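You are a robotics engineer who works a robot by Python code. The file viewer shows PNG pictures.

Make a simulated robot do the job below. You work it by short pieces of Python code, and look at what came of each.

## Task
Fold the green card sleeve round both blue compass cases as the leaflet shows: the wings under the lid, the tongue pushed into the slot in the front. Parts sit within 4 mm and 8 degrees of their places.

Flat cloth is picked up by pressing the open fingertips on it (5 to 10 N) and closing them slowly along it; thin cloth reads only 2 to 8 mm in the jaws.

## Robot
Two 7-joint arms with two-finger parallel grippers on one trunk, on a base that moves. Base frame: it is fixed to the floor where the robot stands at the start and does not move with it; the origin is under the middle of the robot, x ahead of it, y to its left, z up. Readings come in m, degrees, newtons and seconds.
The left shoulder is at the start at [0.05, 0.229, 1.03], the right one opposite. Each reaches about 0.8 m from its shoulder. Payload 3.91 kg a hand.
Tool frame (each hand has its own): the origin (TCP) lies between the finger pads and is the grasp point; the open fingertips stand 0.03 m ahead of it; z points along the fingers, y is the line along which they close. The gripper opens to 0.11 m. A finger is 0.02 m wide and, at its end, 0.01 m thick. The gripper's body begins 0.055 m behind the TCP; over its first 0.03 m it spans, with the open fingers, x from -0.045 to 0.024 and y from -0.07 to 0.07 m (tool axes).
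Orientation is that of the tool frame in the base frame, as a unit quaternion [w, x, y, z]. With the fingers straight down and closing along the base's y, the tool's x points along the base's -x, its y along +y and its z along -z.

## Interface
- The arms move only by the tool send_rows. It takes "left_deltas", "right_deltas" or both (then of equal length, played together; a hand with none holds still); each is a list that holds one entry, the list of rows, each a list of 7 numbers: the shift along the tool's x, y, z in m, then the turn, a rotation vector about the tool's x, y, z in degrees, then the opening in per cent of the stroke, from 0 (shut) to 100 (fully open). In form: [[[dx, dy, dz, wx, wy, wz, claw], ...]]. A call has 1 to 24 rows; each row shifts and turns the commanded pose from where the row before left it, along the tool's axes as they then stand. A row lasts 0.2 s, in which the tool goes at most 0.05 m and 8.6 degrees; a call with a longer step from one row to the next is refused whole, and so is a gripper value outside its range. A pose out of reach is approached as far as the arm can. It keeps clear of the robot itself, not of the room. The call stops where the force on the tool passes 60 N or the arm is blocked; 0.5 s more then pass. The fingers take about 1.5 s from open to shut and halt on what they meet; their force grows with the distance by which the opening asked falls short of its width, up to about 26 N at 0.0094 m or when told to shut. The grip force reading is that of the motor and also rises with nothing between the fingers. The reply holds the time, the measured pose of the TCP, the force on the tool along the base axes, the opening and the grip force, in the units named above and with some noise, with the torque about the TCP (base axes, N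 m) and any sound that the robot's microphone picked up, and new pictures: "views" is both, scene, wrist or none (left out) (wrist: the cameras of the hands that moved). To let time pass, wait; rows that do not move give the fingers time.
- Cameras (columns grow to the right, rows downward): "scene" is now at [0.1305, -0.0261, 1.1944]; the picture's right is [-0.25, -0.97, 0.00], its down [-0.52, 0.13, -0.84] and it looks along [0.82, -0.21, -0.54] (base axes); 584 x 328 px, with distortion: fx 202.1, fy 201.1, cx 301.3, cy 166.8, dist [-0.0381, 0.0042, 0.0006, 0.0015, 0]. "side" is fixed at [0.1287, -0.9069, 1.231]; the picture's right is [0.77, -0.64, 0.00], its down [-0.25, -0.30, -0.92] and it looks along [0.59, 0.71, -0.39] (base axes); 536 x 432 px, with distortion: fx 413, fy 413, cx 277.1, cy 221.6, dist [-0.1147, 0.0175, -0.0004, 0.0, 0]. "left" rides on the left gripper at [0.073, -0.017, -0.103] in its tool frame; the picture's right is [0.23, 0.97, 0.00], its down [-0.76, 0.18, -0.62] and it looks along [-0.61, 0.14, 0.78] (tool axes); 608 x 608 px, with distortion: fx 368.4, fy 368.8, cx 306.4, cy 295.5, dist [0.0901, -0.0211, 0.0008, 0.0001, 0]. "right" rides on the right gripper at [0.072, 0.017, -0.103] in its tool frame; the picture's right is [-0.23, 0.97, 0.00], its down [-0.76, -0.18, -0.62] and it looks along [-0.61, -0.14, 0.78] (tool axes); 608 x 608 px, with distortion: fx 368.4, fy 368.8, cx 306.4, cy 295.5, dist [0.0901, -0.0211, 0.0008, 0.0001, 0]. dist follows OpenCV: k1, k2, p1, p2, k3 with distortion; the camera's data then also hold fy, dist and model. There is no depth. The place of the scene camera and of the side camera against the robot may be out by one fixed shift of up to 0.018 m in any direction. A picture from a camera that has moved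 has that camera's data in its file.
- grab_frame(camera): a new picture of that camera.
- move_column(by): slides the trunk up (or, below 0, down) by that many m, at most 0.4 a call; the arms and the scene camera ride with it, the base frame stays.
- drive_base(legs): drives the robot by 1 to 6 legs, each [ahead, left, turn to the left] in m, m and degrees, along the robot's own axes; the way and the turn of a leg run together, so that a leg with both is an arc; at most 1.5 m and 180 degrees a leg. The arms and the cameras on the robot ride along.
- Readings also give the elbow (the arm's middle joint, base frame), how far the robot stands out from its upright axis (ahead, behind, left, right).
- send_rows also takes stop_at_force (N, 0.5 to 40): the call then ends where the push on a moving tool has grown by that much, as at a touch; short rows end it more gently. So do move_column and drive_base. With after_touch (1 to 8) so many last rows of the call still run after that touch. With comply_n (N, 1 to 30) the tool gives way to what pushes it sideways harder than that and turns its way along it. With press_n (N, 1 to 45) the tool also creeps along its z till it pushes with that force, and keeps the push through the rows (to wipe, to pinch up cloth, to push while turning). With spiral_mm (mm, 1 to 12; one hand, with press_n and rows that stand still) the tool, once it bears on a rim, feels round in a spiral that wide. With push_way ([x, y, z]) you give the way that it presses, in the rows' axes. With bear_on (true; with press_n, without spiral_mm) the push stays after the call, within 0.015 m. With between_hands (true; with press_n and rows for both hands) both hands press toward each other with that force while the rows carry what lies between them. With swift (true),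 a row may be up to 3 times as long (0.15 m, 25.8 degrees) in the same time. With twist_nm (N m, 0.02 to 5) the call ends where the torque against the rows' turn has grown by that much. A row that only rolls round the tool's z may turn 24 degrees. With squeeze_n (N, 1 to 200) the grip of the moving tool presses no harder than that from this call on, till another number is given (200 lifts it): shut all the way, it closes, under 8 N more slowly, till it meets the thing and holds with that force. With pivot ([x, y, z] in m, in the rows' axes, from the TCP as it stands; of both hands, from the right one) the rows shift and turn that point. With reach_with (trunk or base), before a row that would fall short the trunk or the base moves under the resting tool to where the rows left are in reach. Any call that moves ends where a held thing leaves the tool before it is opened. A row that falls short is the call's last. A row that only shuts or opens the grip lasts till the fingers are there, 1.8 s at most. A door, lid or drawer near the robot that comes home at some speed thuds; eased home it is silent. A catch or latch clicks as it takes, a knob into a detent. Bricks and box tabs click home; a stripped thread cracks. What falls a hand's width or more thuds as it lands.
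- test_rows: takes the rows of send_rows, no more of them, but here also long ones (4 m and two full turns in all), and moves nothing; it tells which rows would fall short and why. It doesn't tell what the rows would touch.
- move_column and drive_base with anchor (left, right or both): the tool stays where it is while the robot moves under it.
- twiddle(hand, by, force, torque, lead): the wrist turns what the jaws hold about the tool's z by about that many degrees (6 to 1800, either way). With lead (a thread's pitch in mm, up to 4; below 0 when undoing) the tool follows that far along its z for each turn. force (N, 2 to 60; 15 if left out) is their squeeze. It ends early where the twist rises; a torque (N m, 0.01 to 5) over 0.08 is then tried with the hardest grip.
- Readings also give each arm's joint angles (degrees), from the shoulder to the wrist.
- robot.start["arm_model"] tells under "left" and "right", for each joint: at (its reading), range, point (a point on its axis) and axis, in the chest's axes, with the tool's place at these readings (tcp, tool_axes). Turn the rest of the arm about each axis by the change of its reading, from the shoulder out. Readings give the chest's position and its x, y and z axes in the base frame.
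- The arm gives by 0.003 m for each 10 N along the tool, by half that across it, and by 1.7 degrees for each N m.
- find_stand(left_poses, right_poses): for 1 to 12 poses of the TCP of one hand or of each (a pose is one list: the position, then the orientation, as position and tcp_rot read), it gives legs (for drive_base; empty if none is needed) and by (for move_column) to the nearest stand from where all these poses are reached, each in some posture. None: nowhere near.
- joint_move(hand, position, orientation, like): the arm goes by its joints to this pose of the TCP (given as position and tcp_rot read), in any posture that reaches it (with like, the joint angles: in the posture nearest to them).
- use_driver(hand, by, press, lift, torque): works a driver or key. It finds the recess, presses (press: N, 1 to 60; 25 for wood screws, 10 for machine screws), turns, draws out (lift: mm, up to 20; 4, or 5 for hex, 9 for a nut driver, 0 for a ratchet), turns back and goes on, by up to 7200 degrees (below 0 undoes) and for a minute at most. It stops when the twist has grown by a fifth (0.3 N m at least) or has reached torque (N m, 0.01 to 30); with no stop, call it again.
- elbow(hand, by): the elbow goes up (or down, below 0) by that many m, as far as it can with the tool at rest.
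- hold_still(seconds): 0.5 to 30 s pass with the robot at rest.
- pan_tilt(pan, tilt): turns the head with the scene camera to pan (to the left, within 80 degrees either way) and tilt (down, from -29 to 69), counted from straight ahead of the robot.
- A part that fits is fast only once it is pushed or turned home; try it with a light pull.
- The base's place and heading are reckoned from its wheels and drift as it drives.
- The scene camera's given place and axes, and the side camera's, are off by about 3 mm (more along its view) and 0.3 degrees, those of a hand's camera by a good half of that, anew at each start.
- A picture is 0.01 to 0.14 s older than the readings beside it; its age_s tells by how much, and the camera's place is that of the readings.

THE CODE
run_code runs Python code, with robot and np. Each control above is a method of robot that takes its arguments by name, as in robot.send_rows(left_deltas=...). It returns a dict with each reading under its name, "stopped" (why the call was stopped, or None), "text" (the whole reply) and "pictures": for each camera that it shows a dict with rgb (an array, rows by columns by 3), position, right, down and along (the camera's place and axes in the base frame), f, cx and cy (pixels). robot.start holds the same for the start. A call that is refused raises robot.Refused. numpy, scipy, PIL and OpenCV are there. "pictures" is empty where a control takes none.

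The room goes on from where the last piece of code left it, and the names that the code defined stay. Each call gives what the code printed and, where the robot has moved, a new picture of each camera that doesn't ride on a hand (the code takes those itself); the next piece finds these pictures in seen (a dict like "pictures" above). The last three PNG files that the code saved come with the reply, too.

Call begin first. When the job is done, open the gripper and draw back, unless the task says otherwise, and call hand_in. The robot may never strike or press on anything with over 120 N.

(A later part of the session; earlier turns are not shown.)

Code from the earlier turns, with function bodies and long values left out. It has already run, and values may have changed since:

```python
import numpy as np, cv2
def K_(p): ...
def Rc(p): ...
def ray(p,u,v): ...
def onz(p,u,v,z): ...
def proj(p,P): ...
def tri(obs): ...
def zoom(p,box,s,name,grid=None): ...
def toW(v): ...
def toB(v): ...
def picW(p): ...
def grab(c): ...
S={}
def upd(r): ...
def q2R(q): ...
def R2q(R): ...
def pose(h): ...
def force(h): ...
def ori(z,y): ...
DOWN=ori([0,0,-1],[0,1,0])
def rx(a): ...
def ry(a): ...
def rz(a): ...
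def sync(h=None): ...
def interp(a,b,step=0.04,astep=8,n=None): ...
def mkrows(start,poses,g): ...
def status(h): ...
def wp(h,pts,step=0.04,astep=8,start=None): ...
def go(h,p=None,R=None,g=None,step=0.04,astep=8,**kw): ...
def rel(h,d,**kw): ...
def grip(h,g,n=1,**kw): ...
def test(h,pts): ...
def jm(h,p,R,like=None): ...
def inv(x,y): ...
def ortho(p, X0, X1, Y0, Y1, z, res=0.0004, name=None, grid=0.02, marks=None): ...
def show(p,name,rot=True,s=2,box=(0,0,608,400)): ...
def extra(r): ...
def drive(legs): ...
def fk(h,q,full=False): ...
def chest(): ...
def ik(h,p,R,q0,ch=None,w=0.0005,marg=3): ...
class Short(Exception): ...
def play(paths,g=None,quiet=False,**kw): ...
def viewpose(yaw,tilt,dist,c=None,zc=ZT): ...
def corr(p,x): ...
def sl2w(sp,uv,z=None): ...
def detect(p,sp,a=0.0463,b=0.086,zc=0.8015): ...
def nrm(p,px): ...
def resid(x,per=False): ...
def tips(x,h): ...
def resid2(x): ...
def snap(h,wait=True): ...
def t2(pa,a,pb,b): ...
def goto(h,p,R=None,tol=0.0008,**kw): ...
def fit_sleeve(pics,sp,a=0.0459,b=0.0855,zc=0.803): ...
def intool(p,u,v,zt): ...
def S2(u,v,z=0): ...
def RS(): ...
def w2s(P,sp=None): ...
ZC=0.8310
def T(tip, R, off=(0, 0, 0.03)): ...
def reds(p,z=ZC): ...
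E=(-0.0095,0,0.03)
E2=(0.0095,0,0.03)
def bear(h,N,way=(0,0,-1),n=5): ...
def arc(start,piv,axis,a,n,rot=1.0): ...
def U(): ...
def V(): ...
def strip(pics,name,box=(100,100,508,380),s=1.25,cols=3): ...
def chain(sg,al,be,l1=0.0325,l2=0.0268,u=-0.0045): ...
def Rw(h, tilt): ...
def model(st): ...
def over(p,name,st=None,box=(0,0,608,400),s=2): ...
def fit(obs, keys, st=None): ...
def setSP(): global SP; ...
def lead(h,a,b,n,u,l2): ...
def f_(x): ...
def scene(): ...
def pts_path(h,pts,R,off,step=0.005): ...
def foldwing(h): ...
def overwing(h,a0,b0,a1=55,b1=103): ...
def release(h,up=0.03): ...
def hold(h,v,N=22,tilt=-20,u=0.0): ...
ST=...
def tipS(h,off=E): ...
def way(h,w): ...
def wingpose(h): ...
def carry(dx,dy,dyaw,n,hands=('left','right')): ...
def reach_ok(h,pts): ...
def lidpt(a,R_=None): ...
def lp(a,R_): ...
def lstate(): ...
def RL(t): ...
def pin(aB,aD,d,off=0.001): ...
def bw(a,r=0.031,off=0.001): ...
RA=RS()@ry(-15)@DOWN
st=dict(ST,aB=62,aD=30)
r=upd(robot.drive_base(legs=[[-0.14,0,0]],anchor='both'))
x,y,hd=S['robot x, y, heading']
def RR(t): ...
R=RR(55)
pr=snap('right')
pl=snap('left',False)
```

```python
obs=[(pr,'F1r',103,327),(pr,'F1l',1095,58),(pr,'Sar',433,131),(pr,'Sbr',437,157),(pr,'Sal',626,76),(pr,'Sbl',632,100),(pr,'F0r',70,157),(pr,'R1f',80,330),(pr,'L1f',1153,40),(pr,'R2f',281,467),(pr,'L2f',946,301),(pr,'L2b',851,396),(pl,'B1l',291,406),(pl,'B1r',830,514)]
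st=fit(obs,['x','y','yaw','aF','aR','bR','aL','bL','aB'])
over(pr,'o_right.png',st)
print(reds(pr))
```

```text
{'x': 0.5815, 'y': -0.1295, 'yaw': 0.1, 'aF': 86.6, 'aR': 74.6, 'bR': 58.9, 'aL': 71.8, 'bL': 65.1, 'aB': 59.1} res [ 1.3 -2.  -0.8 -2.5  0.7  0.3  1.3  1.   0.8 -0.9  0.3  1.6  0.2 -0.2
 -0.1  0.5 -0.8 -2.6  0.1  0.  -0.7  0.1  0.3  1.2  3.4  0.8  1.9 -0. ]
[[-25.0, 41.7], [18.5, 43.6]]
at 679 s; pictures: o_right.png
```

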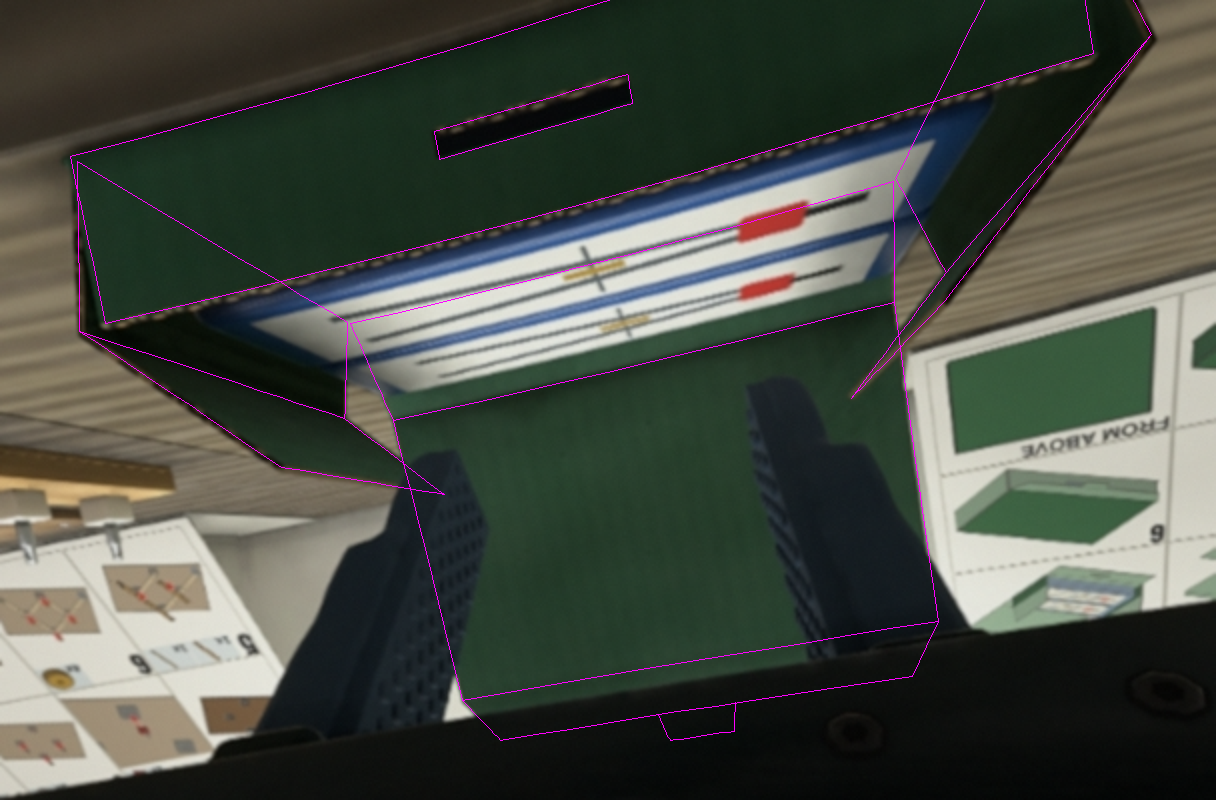

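```python
ST.update(x=st['x'],y=st['y'],yaw=st['yaw'],aF=86.5,aB=59.5);setSP()
R=RR(55);pr0=pr
go('right',T(S2(-0.085,-0.06,0.055),R,E2),R,step=0.02);pA=snap('right')
go('right',T(S2(-0.085,0.06,0.055),R,E2),R,step=0.02);pB=snap('right')
over(pA,'oA.png',ST);over(pB,'oB.png',ST)
```

```text
right p [ 0.4763 -0.1898  0.8798] z [ 0.821  0.002 -0.571] y [0.002 1.    0.006] F [-0.  -0.4 -0.2] w 0.0552 gf 0.1 err mm [-1.1 -0.1  0.2] deg 0.5
right p [ 0.4771 -0.0699  0.8805] z [ 0.821 -0.002 -0.57 ] y [0.006 1.    0.004] F [ 1.1  0.6 -0.2] w 0.0552 gf 0.1 err mm [-0.1 -0.2  0.9] deg 0.6
at 684 s; pictures: scene, side, oA.png, oB.png
```

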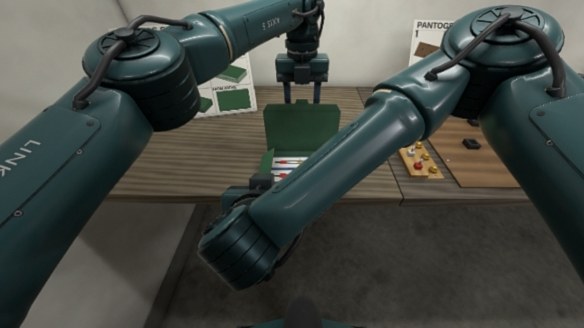

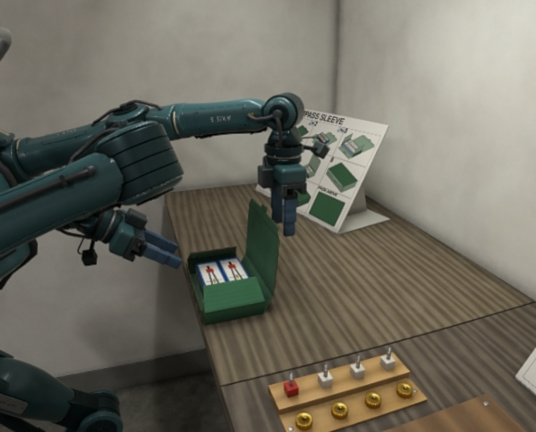

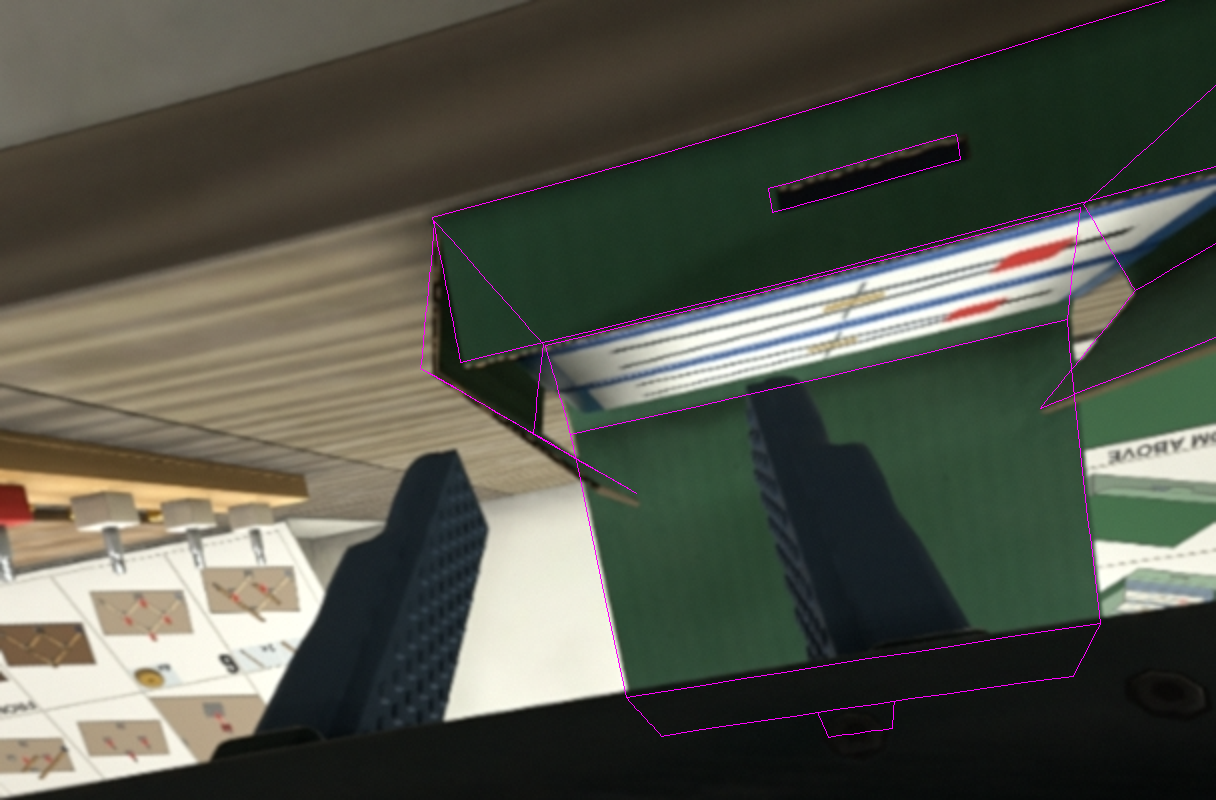

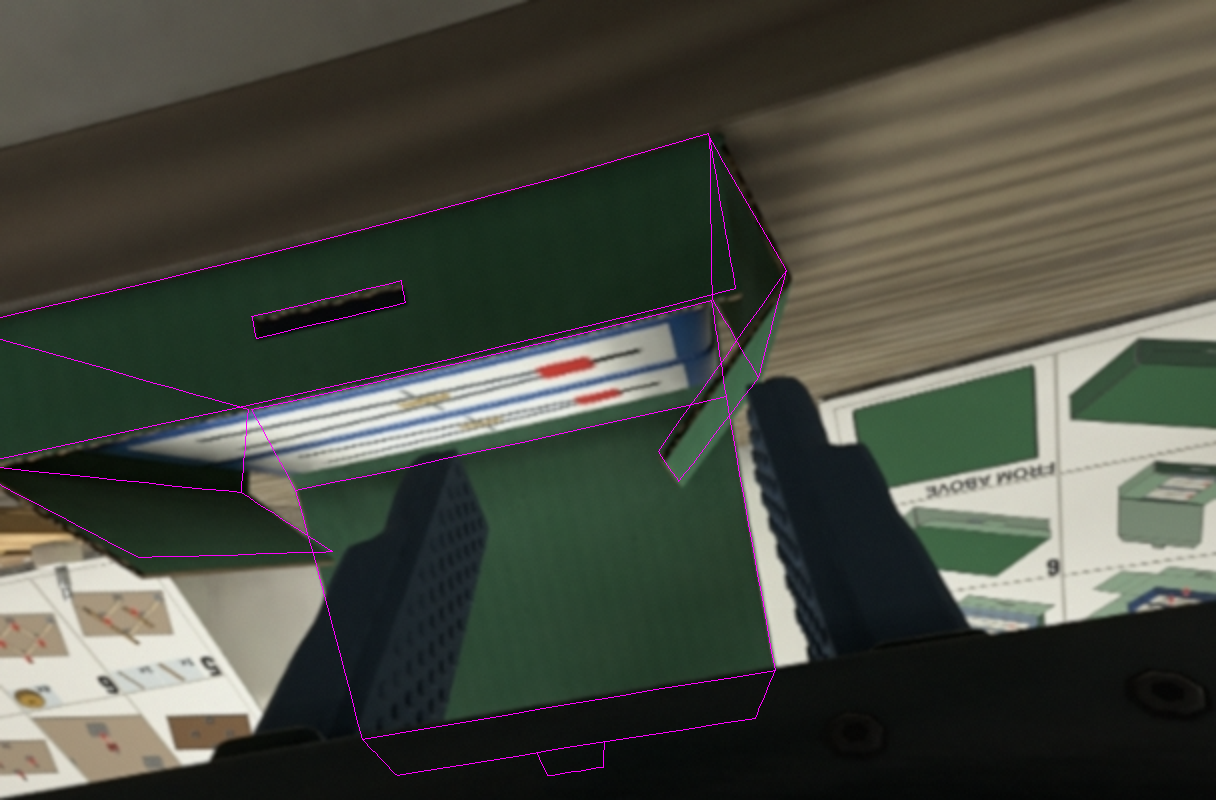

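```python
ST.update(aR=73,bR=62,aL=70.5,bL=67,y=-0.129);setSP()
R=RR(55);PF=(0.0095,-0.0275,0.03)
go('right',T(S2(-0.08,-0.076,0.075),R,PF),R,step=0.02,quiet=True)
goto('right',T(S2(-0.03,-0.076,0.066),R,PF),R,step=0.015);print(tipS('right',PF))
play({'right':pts_path('right',[(-0.03,-0.076,0.059),(-0.03,-0.069,0.050),(-0.03,-0.063,0.041),(-0.03,-0.061,0.036)],R,PF,step=0.003)});print(tipS('right',PF))
pr=snap('right');over(pr,'o_right.png',dict(ST,aR=87,bR=88))
```

```text
right p [ 0.5328 -0.1772  0.8922] z [ 0.815 -0.002 -0.579] y [-0.002  1.    -0.006] F [ 0.5  0.5 -0.3] w 0.0552 gf 0.1 err mm [0.4 0.4 1.6] deg 0.5
[-0.0298 -0.0758  0.0677]
right p [ 0.5318 -0.1639  0.8624] z [ 0.817 -0.002 -0.577] y [-0.002  1.    -0.006] F [-0.7  0.4  0.8] w 0.0552 gf 0.1 err mm [-0.7 -1.2  1.8] deg 0.4
[-0.0308 -0.0624  0.0379]
at 691 s; pictures: scene, side, o_right.png
```

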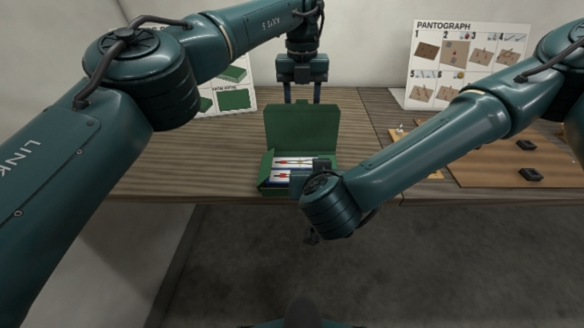

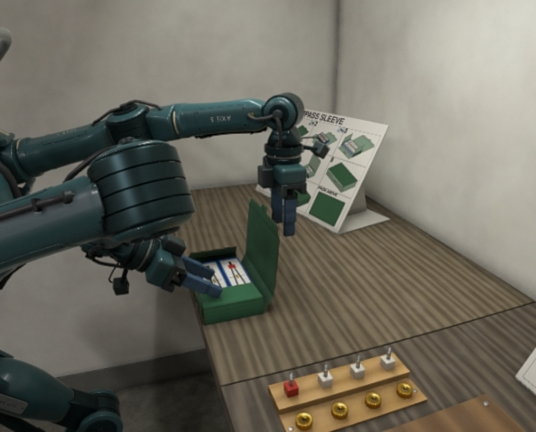

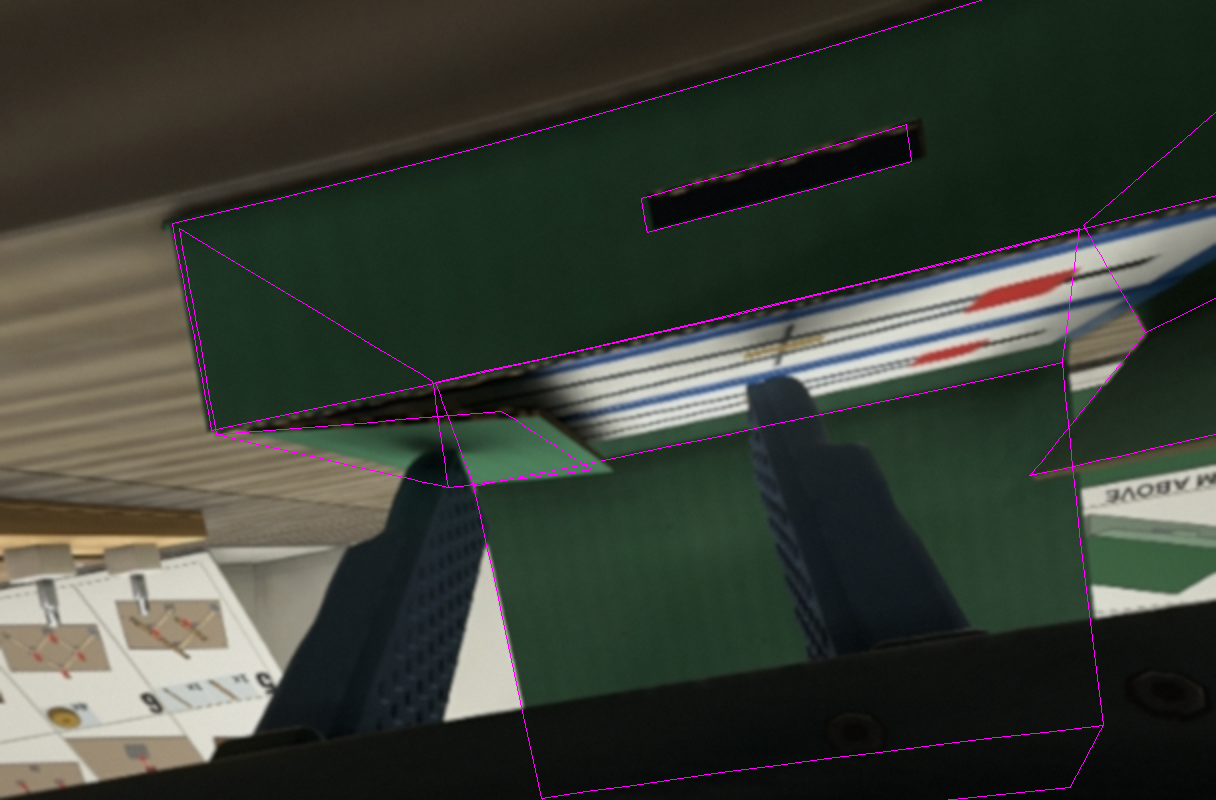

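```python
ST['y']=-0.128;setSP()
st=fit([(pr,'R2f',538,412),(pr,'R2b',613,470)],['aR','bR'],dict(ST,aR=90,bR=85))
play({'right':pts_path('right',[(-0.03,-0.067,0.0345),(-0.03,-0.071,0.0325)],R,PF,step=0.002)});print(tipS('right',PF))
pr=snap('right');over(pr,'o_right.png',dict(ST,aR=87,bR=93))
```

```text
{'aR': 96.2, 'bR': 76.9} res [ 0.  -0.1 -0.   0.1]
right p [ 0.5333 -0.1717  0.8583] z [ 0.817 -0.001 -0.577] y [-0.003  1.    -0.007] F [ 0.2 -1.1  0.8] w 0.0552 gf 0.1 err mm [ 0.9 -0.1  1.2] deg 0.5
[-0.0292 -0.0712  0.0338]
at 693 s; pictures: scene, side, o_right.png
```

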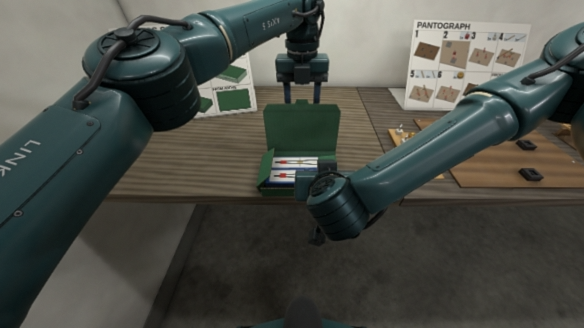

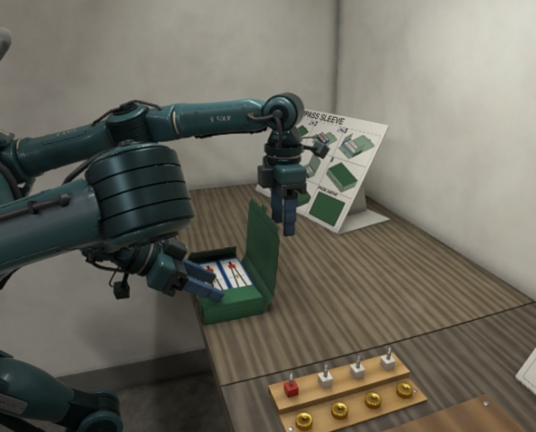

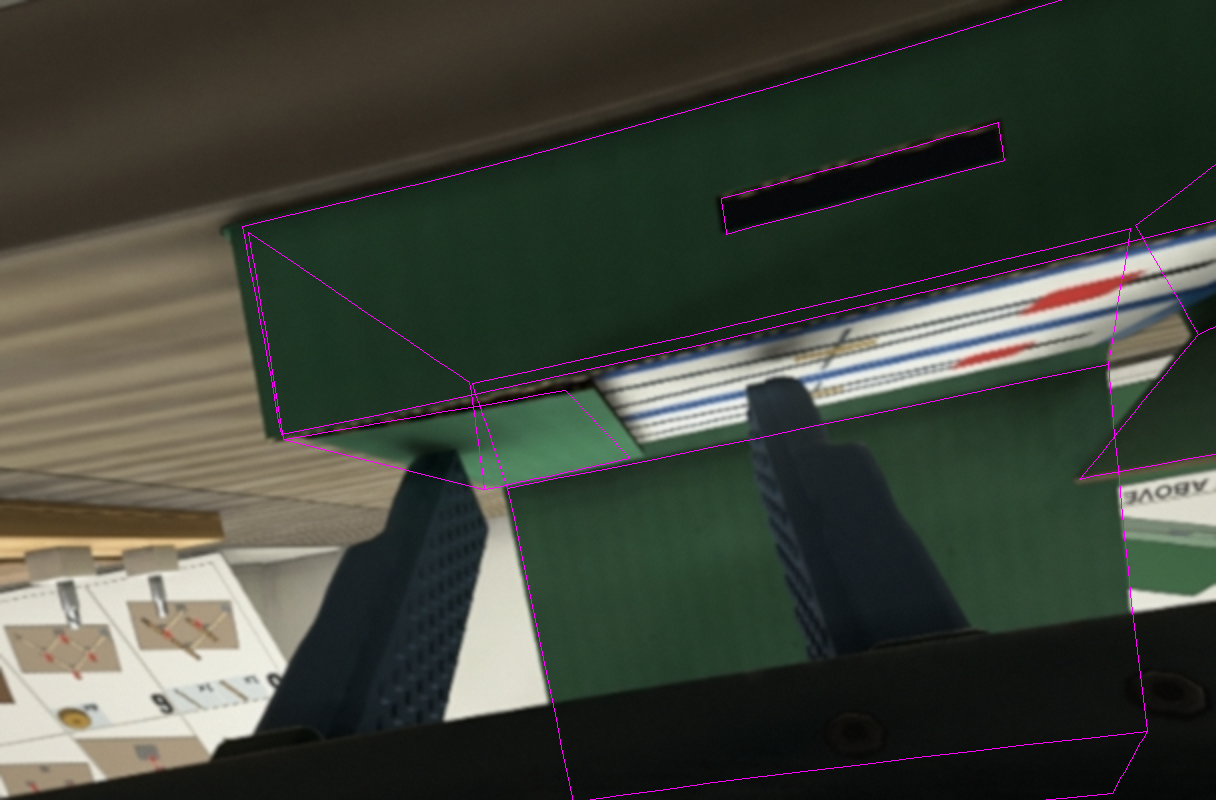

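```python
rel('right',[0,0,-0.006],step=0.001,stop_at_force=3);bear('right',9,n=6);print(tipS('right',PF))
RLv=RL(0);D=0.085
def lidpath(seq,n=3):
    out=[]
    for (a,b),(c,d) in zip(seq[:-1],seq[1:]):
        for t in np.linspace(0,1,n+1)[1:]:
            u,z=pin(a+(c-a)*t,b+(d-b)*t,D);out.append((T(S2(u,0,z),RLv,E),RLv))
    return out
u,z=pin(60,25,D);goto('left',T(S2(u+0.01,0,z),RLv,E),RLv,step=0.01)
play({'left':lidpath([(60,25),(65,35),(69,45),(72,55),(75,63)],3)});print(tipS('left',E));status('right')
pr=snap('right');pl=snap('left',False);st=dict(ST,aB=75,aD=63,aR=91,bR=92);over(pr,'o_right.png',st);over(pl,'o_left.png',st);ps=snap('side',False);zoom(ps,(170,190,370,335),6,'z_side.png')
```

```text
>> stopped in row 4 (right hand): the force on the tool changed by as much as was asked; the commanded pose now lies on the row's line, as far along as the tool got
right p [ 0.532  -0.1718  0.8584] z [ 0.82  -0.003 -0.573] y [-0.003  1.    -0.01 ] F [-0.5  0.1  1.5] w 0.0552 gf 0.1 err mm [-0.4 -0.1  1.3] deg 0.6
right p [ 0.5336 -0.1708  0.8563] z [ 0.824 -0.005 -0.567] y [-0.003  1.    -0.014] F [-0.  -0.2  8.8] w 0.0552 gf 0.0 err mm [ 1.2  0.8 -0.8] deg 0.9
[-0.0286 -0.0705  0.0322]
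left p [ 0.6747 -0.1296  0.9452] z [-0.003  0.004 -1.   ] y [ 0.002 -1.    -0.004] F [ 0.3  0.  -0.5] w 0.0549 gf 0.1 err mm [-1.9 -1.9 -0.9] deg 0.3
left p [ 0.5864 -0.129   0.9225] z [ 0.007 -0.003 -1.   ] y [ 0.004 -1.     0.003] F [1.4 0.4 1.9] w 0.0548 gf 0.3 err mm [-0.7 -1.  -0.2] deg 0.4
[-0.0043 -0.0011  0.0928]
right p [ 0.5336 -0.1707  0.8563] z [ 0.824 -0.004 -0.567] y [-0.005  1.    -0.015] F [0.7 0.5 8.6] w 0.0552 gf 0.2 err mm [-0.   0.1  0. ] deg 0.1
at 701 s; pictures: scene, side, o_right.png, o_left.png, z_side.png
```

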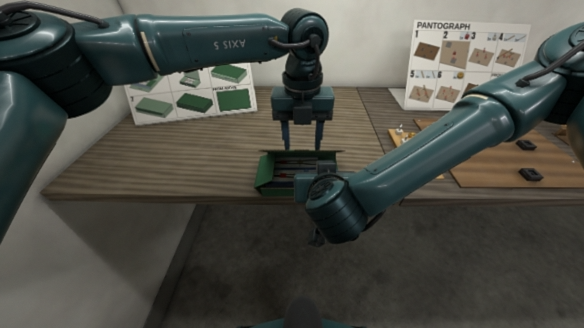

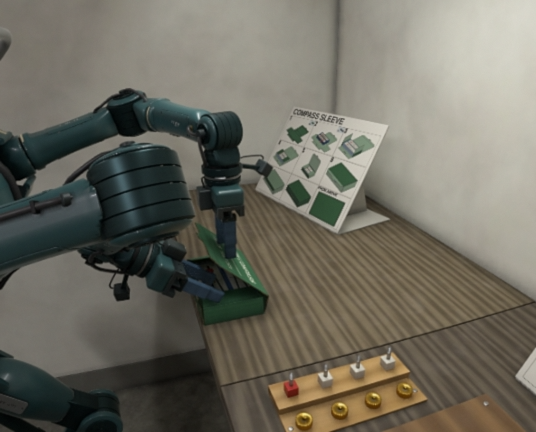

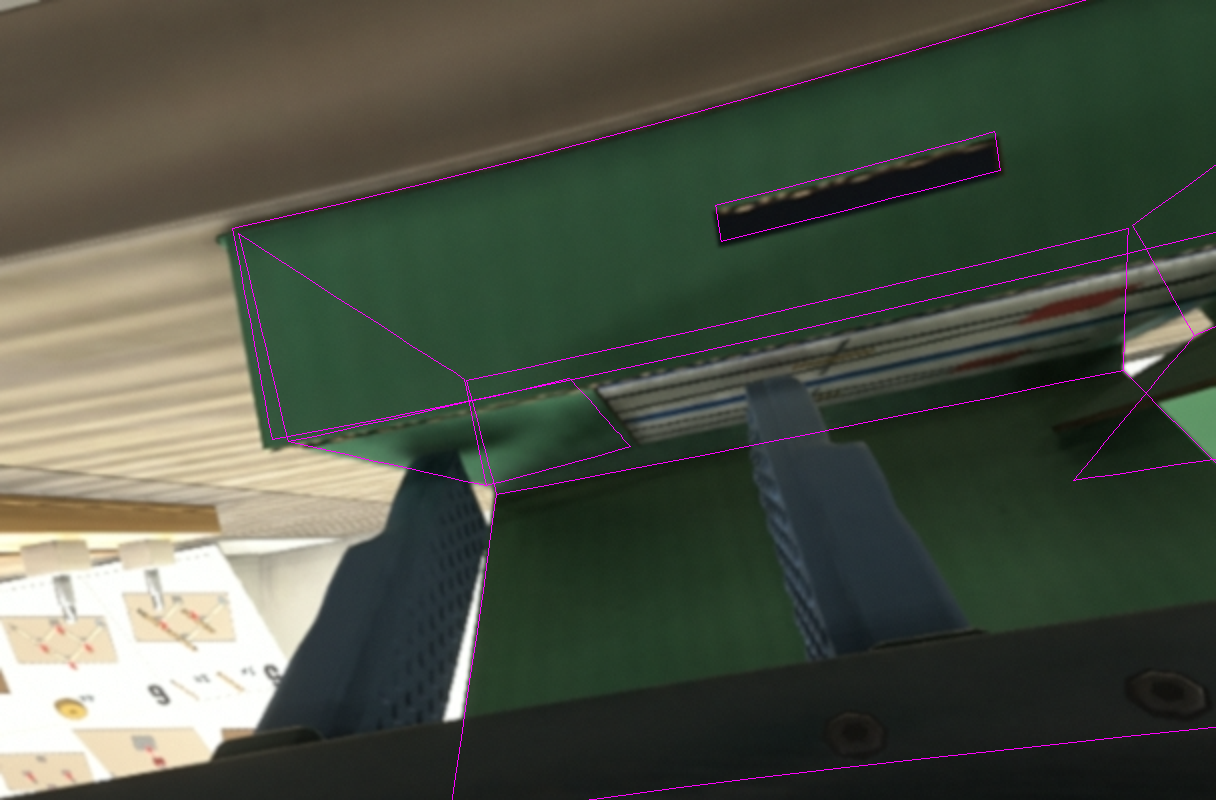

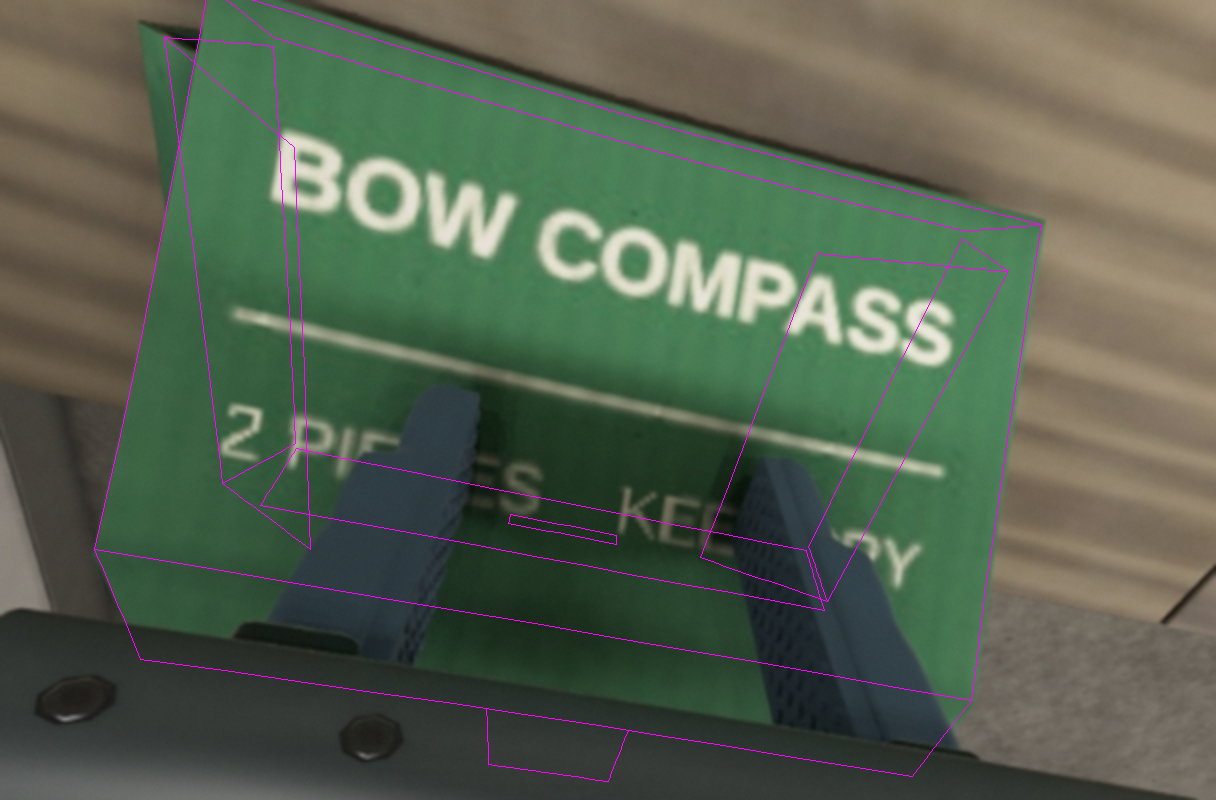

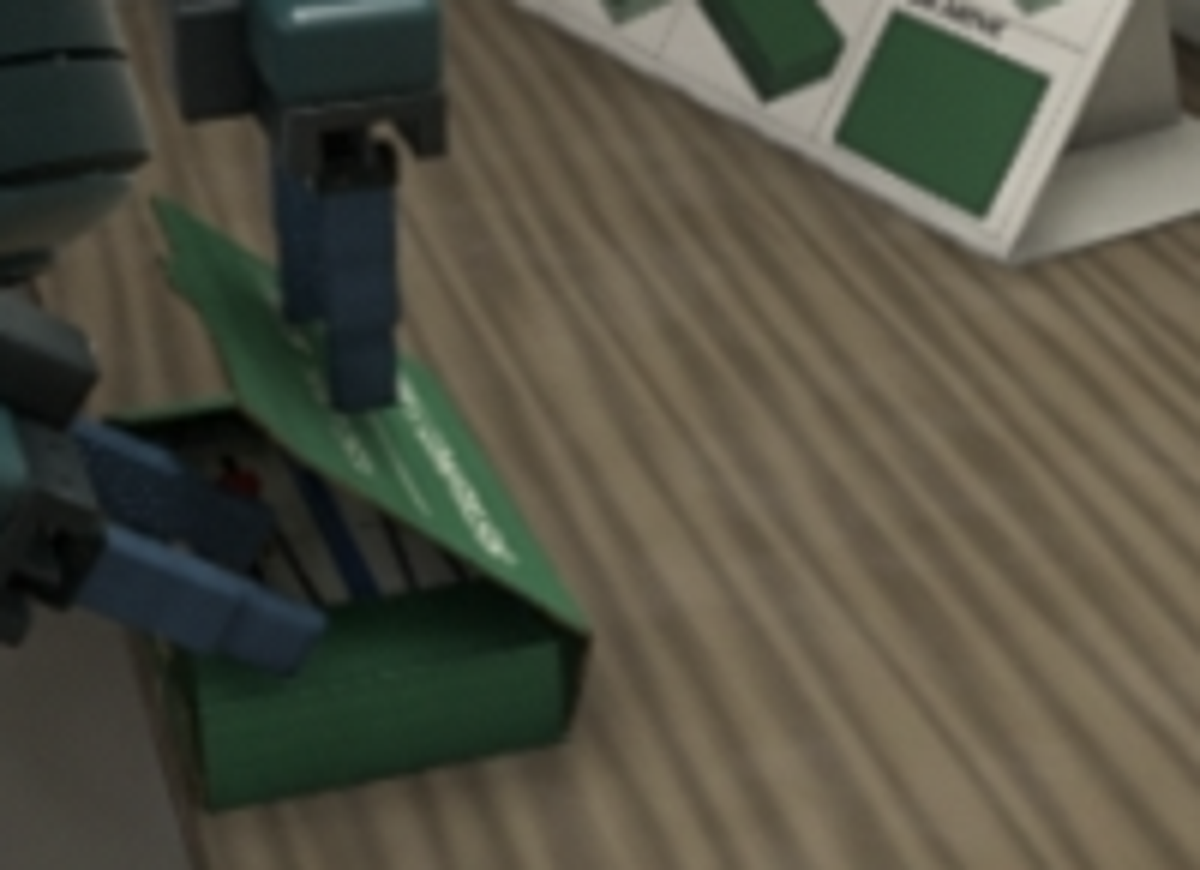

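```python
st=fit([(pl,'L1b',141,21),(pr,'L2b',1055,429),(pl,'B1r',1046,219)],['aL','bL','aB'],st)
play({'left':lidpath([(75,63),(80,70)],4)});print(tipS('left',E));status('right')
pr=snap('right');pl=snap('left',False);st.update(aB=80,aD=70);over(pr,'o_right.png',st);over(pl,'o_left.png',st);ps=snap('side',False);zoom(ps,(170,190,370,335),6,'z_side.png')
```

```text
{'aL': 59.7, 'bL': 95.5, 'aB': 73.0} res [-0.1  3.2  0.9 -0.6 -0.7 -0.3]
left p [ 0.5739 -0.1292  0.9082] z [ 0.005 -0.003 -1.   ] y [ 0.002 -1.     0.003] F [ 0.1 -1.1  1.6] w 0.0552 gf 0.0 err mm [ 0.4 -1.2 -0.9] deg 0.3
[-0.0169 -0.0013  0.0786]
right p [ 0.5336 -0.1707  0.8563] z [ 0.824 -0.004 -0.567] y [-0.005  1.    -0.015] F [1.  1.3 8.5] w 0.0552 gf 0.0 err mm [-0.   0.1  0. ] deg 0.1
at 703 s; pictures: scene, side, o_right.png, o_left.png, z_side.png
```

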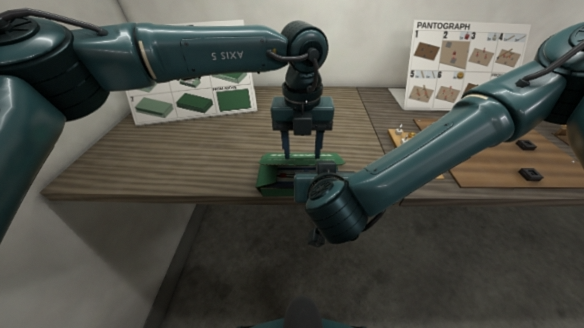

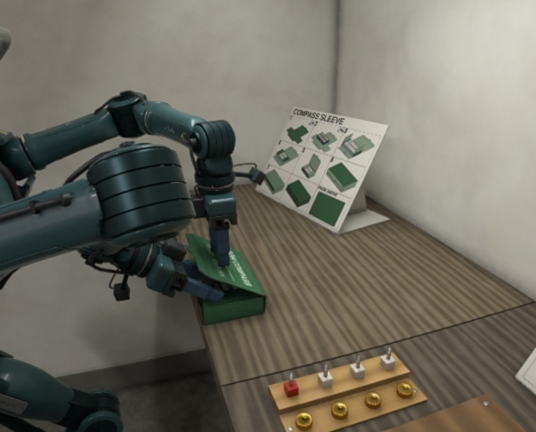

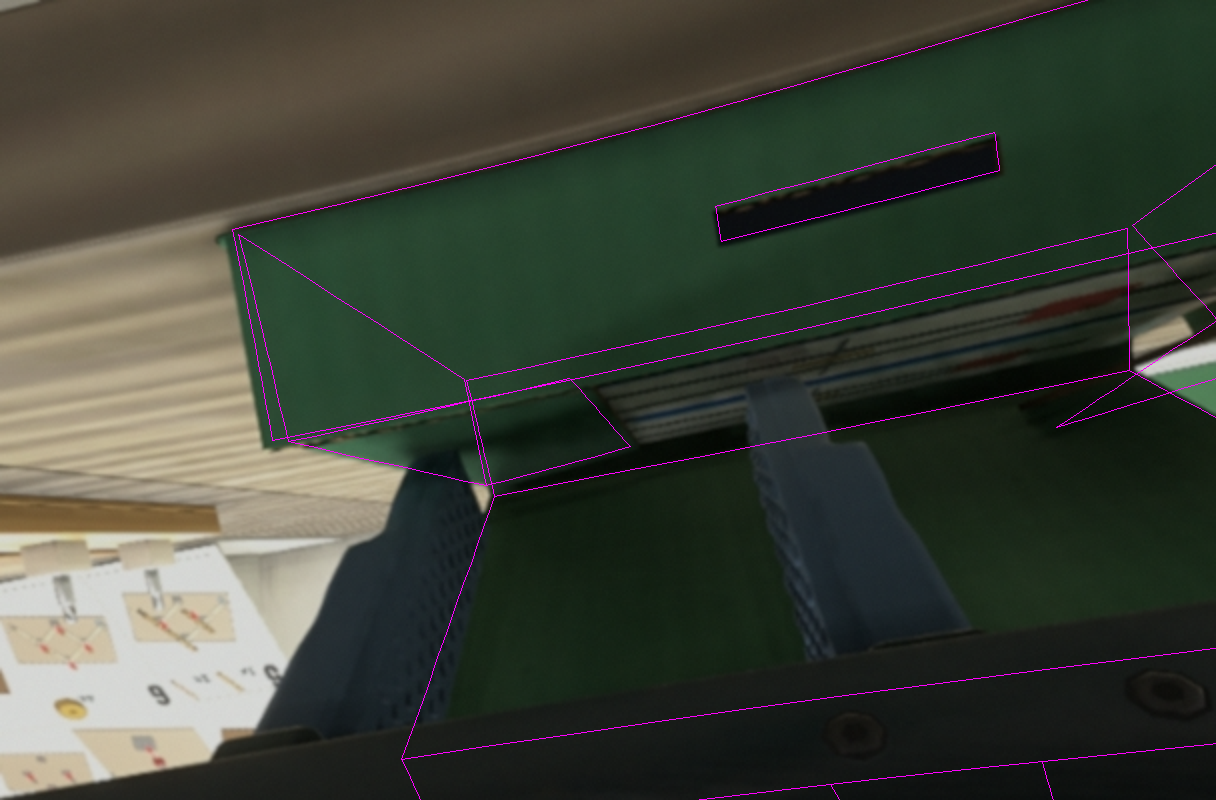

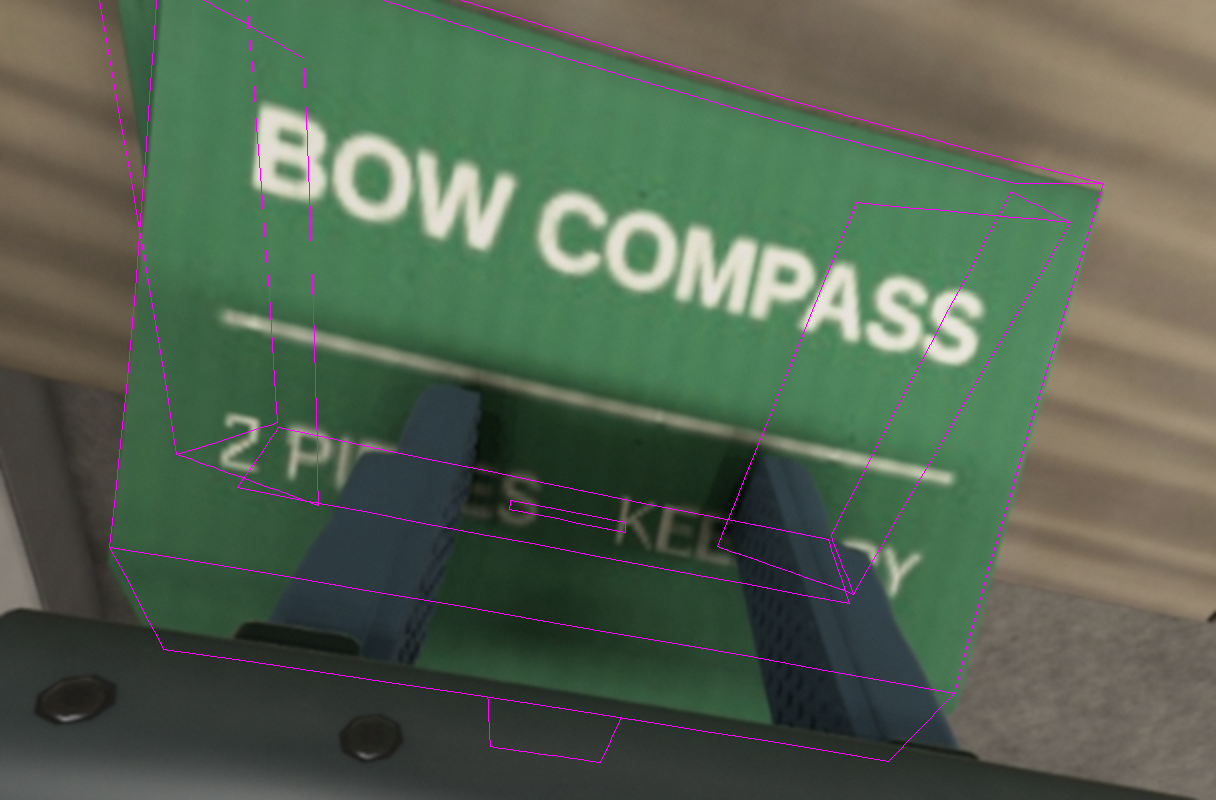

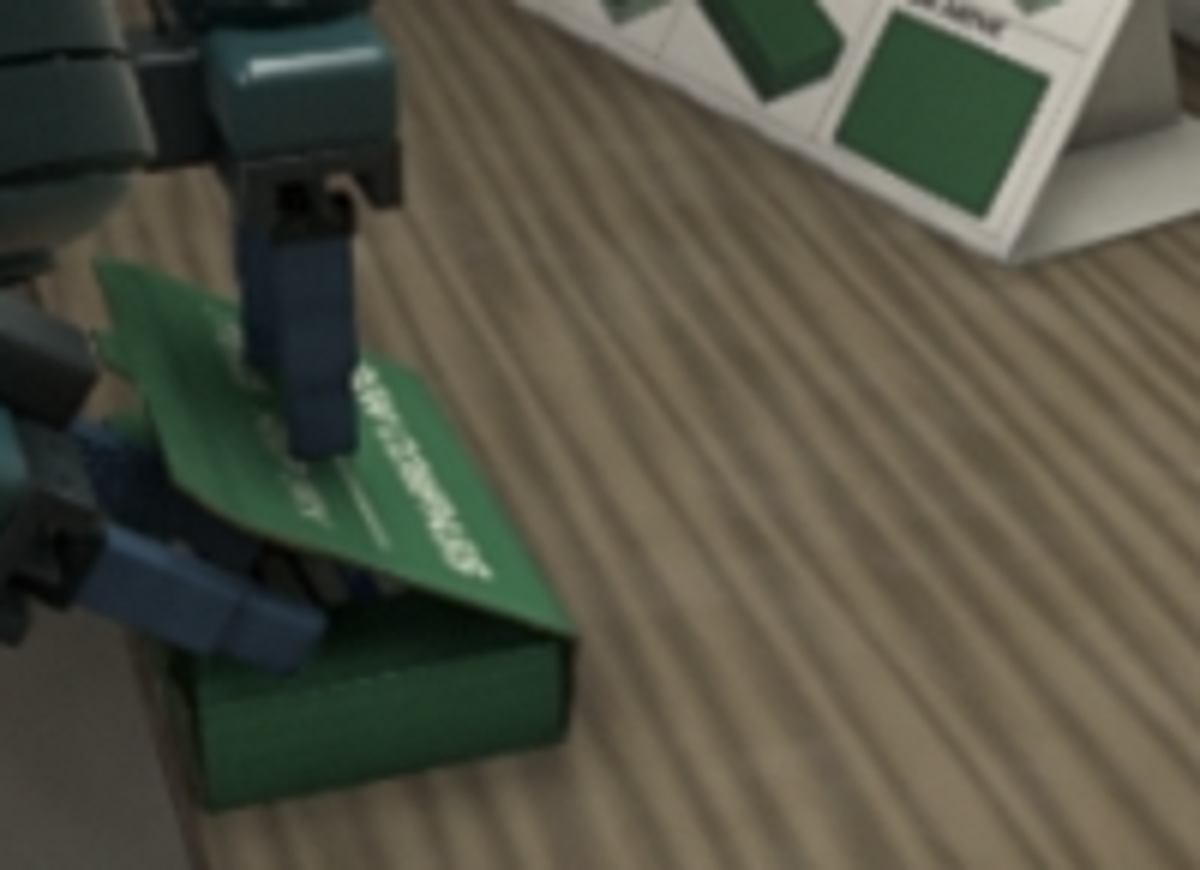

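```python
sync('right');R=RR(55)
rel('right',[0,0,0.012],step=0.004,quiet=True)
play({'right':wp('right',[(T(S2(-0.075,-0.07,0.07),R,PF),R),(T(S2(-0.12,-0.07,0.07),R,PF),R),(T(S2(-0.125,0,0.035),R,E2),R)],step=0.015)})
pr=snap('right');over(pr,'o_right0.png',st)
play({'left':lidpath([(80,70),(85,76),(89,81)],3)});print(tipS('left',E))
pr=snap('right');pl=snap('left',False);st.update(aB=89,aD=81,aL=85,bL=92);over(pr,'o_right.png',st);over(pl,'o_left.png',st)
```

```text
right p [ 0.436  -0.1312  0.8583] z [ 0.812  0.009 -0.584] y [-0.004  1.     0.01 ] F [-0.7 -0.2  0.6] w 0.0553 gf 0.0 err mm [-1.4 -2.9 -1.3] deg 0.9
left p [ 0.5581 -0.1308  0.8814] z [ 0.004 -0.001 -1.   ] y [ 0.002 -1.     0.001] F [0.3 0.1 0.6] w 0.0549 gf 0.1 err mm [ 0.5 -2.8 -0.6] deg 0.3
[-0.0328 -0.0028  0.0518]
at 709 s; pictures: scene, side, o_right0.png, o_right.png, o_left.png
```

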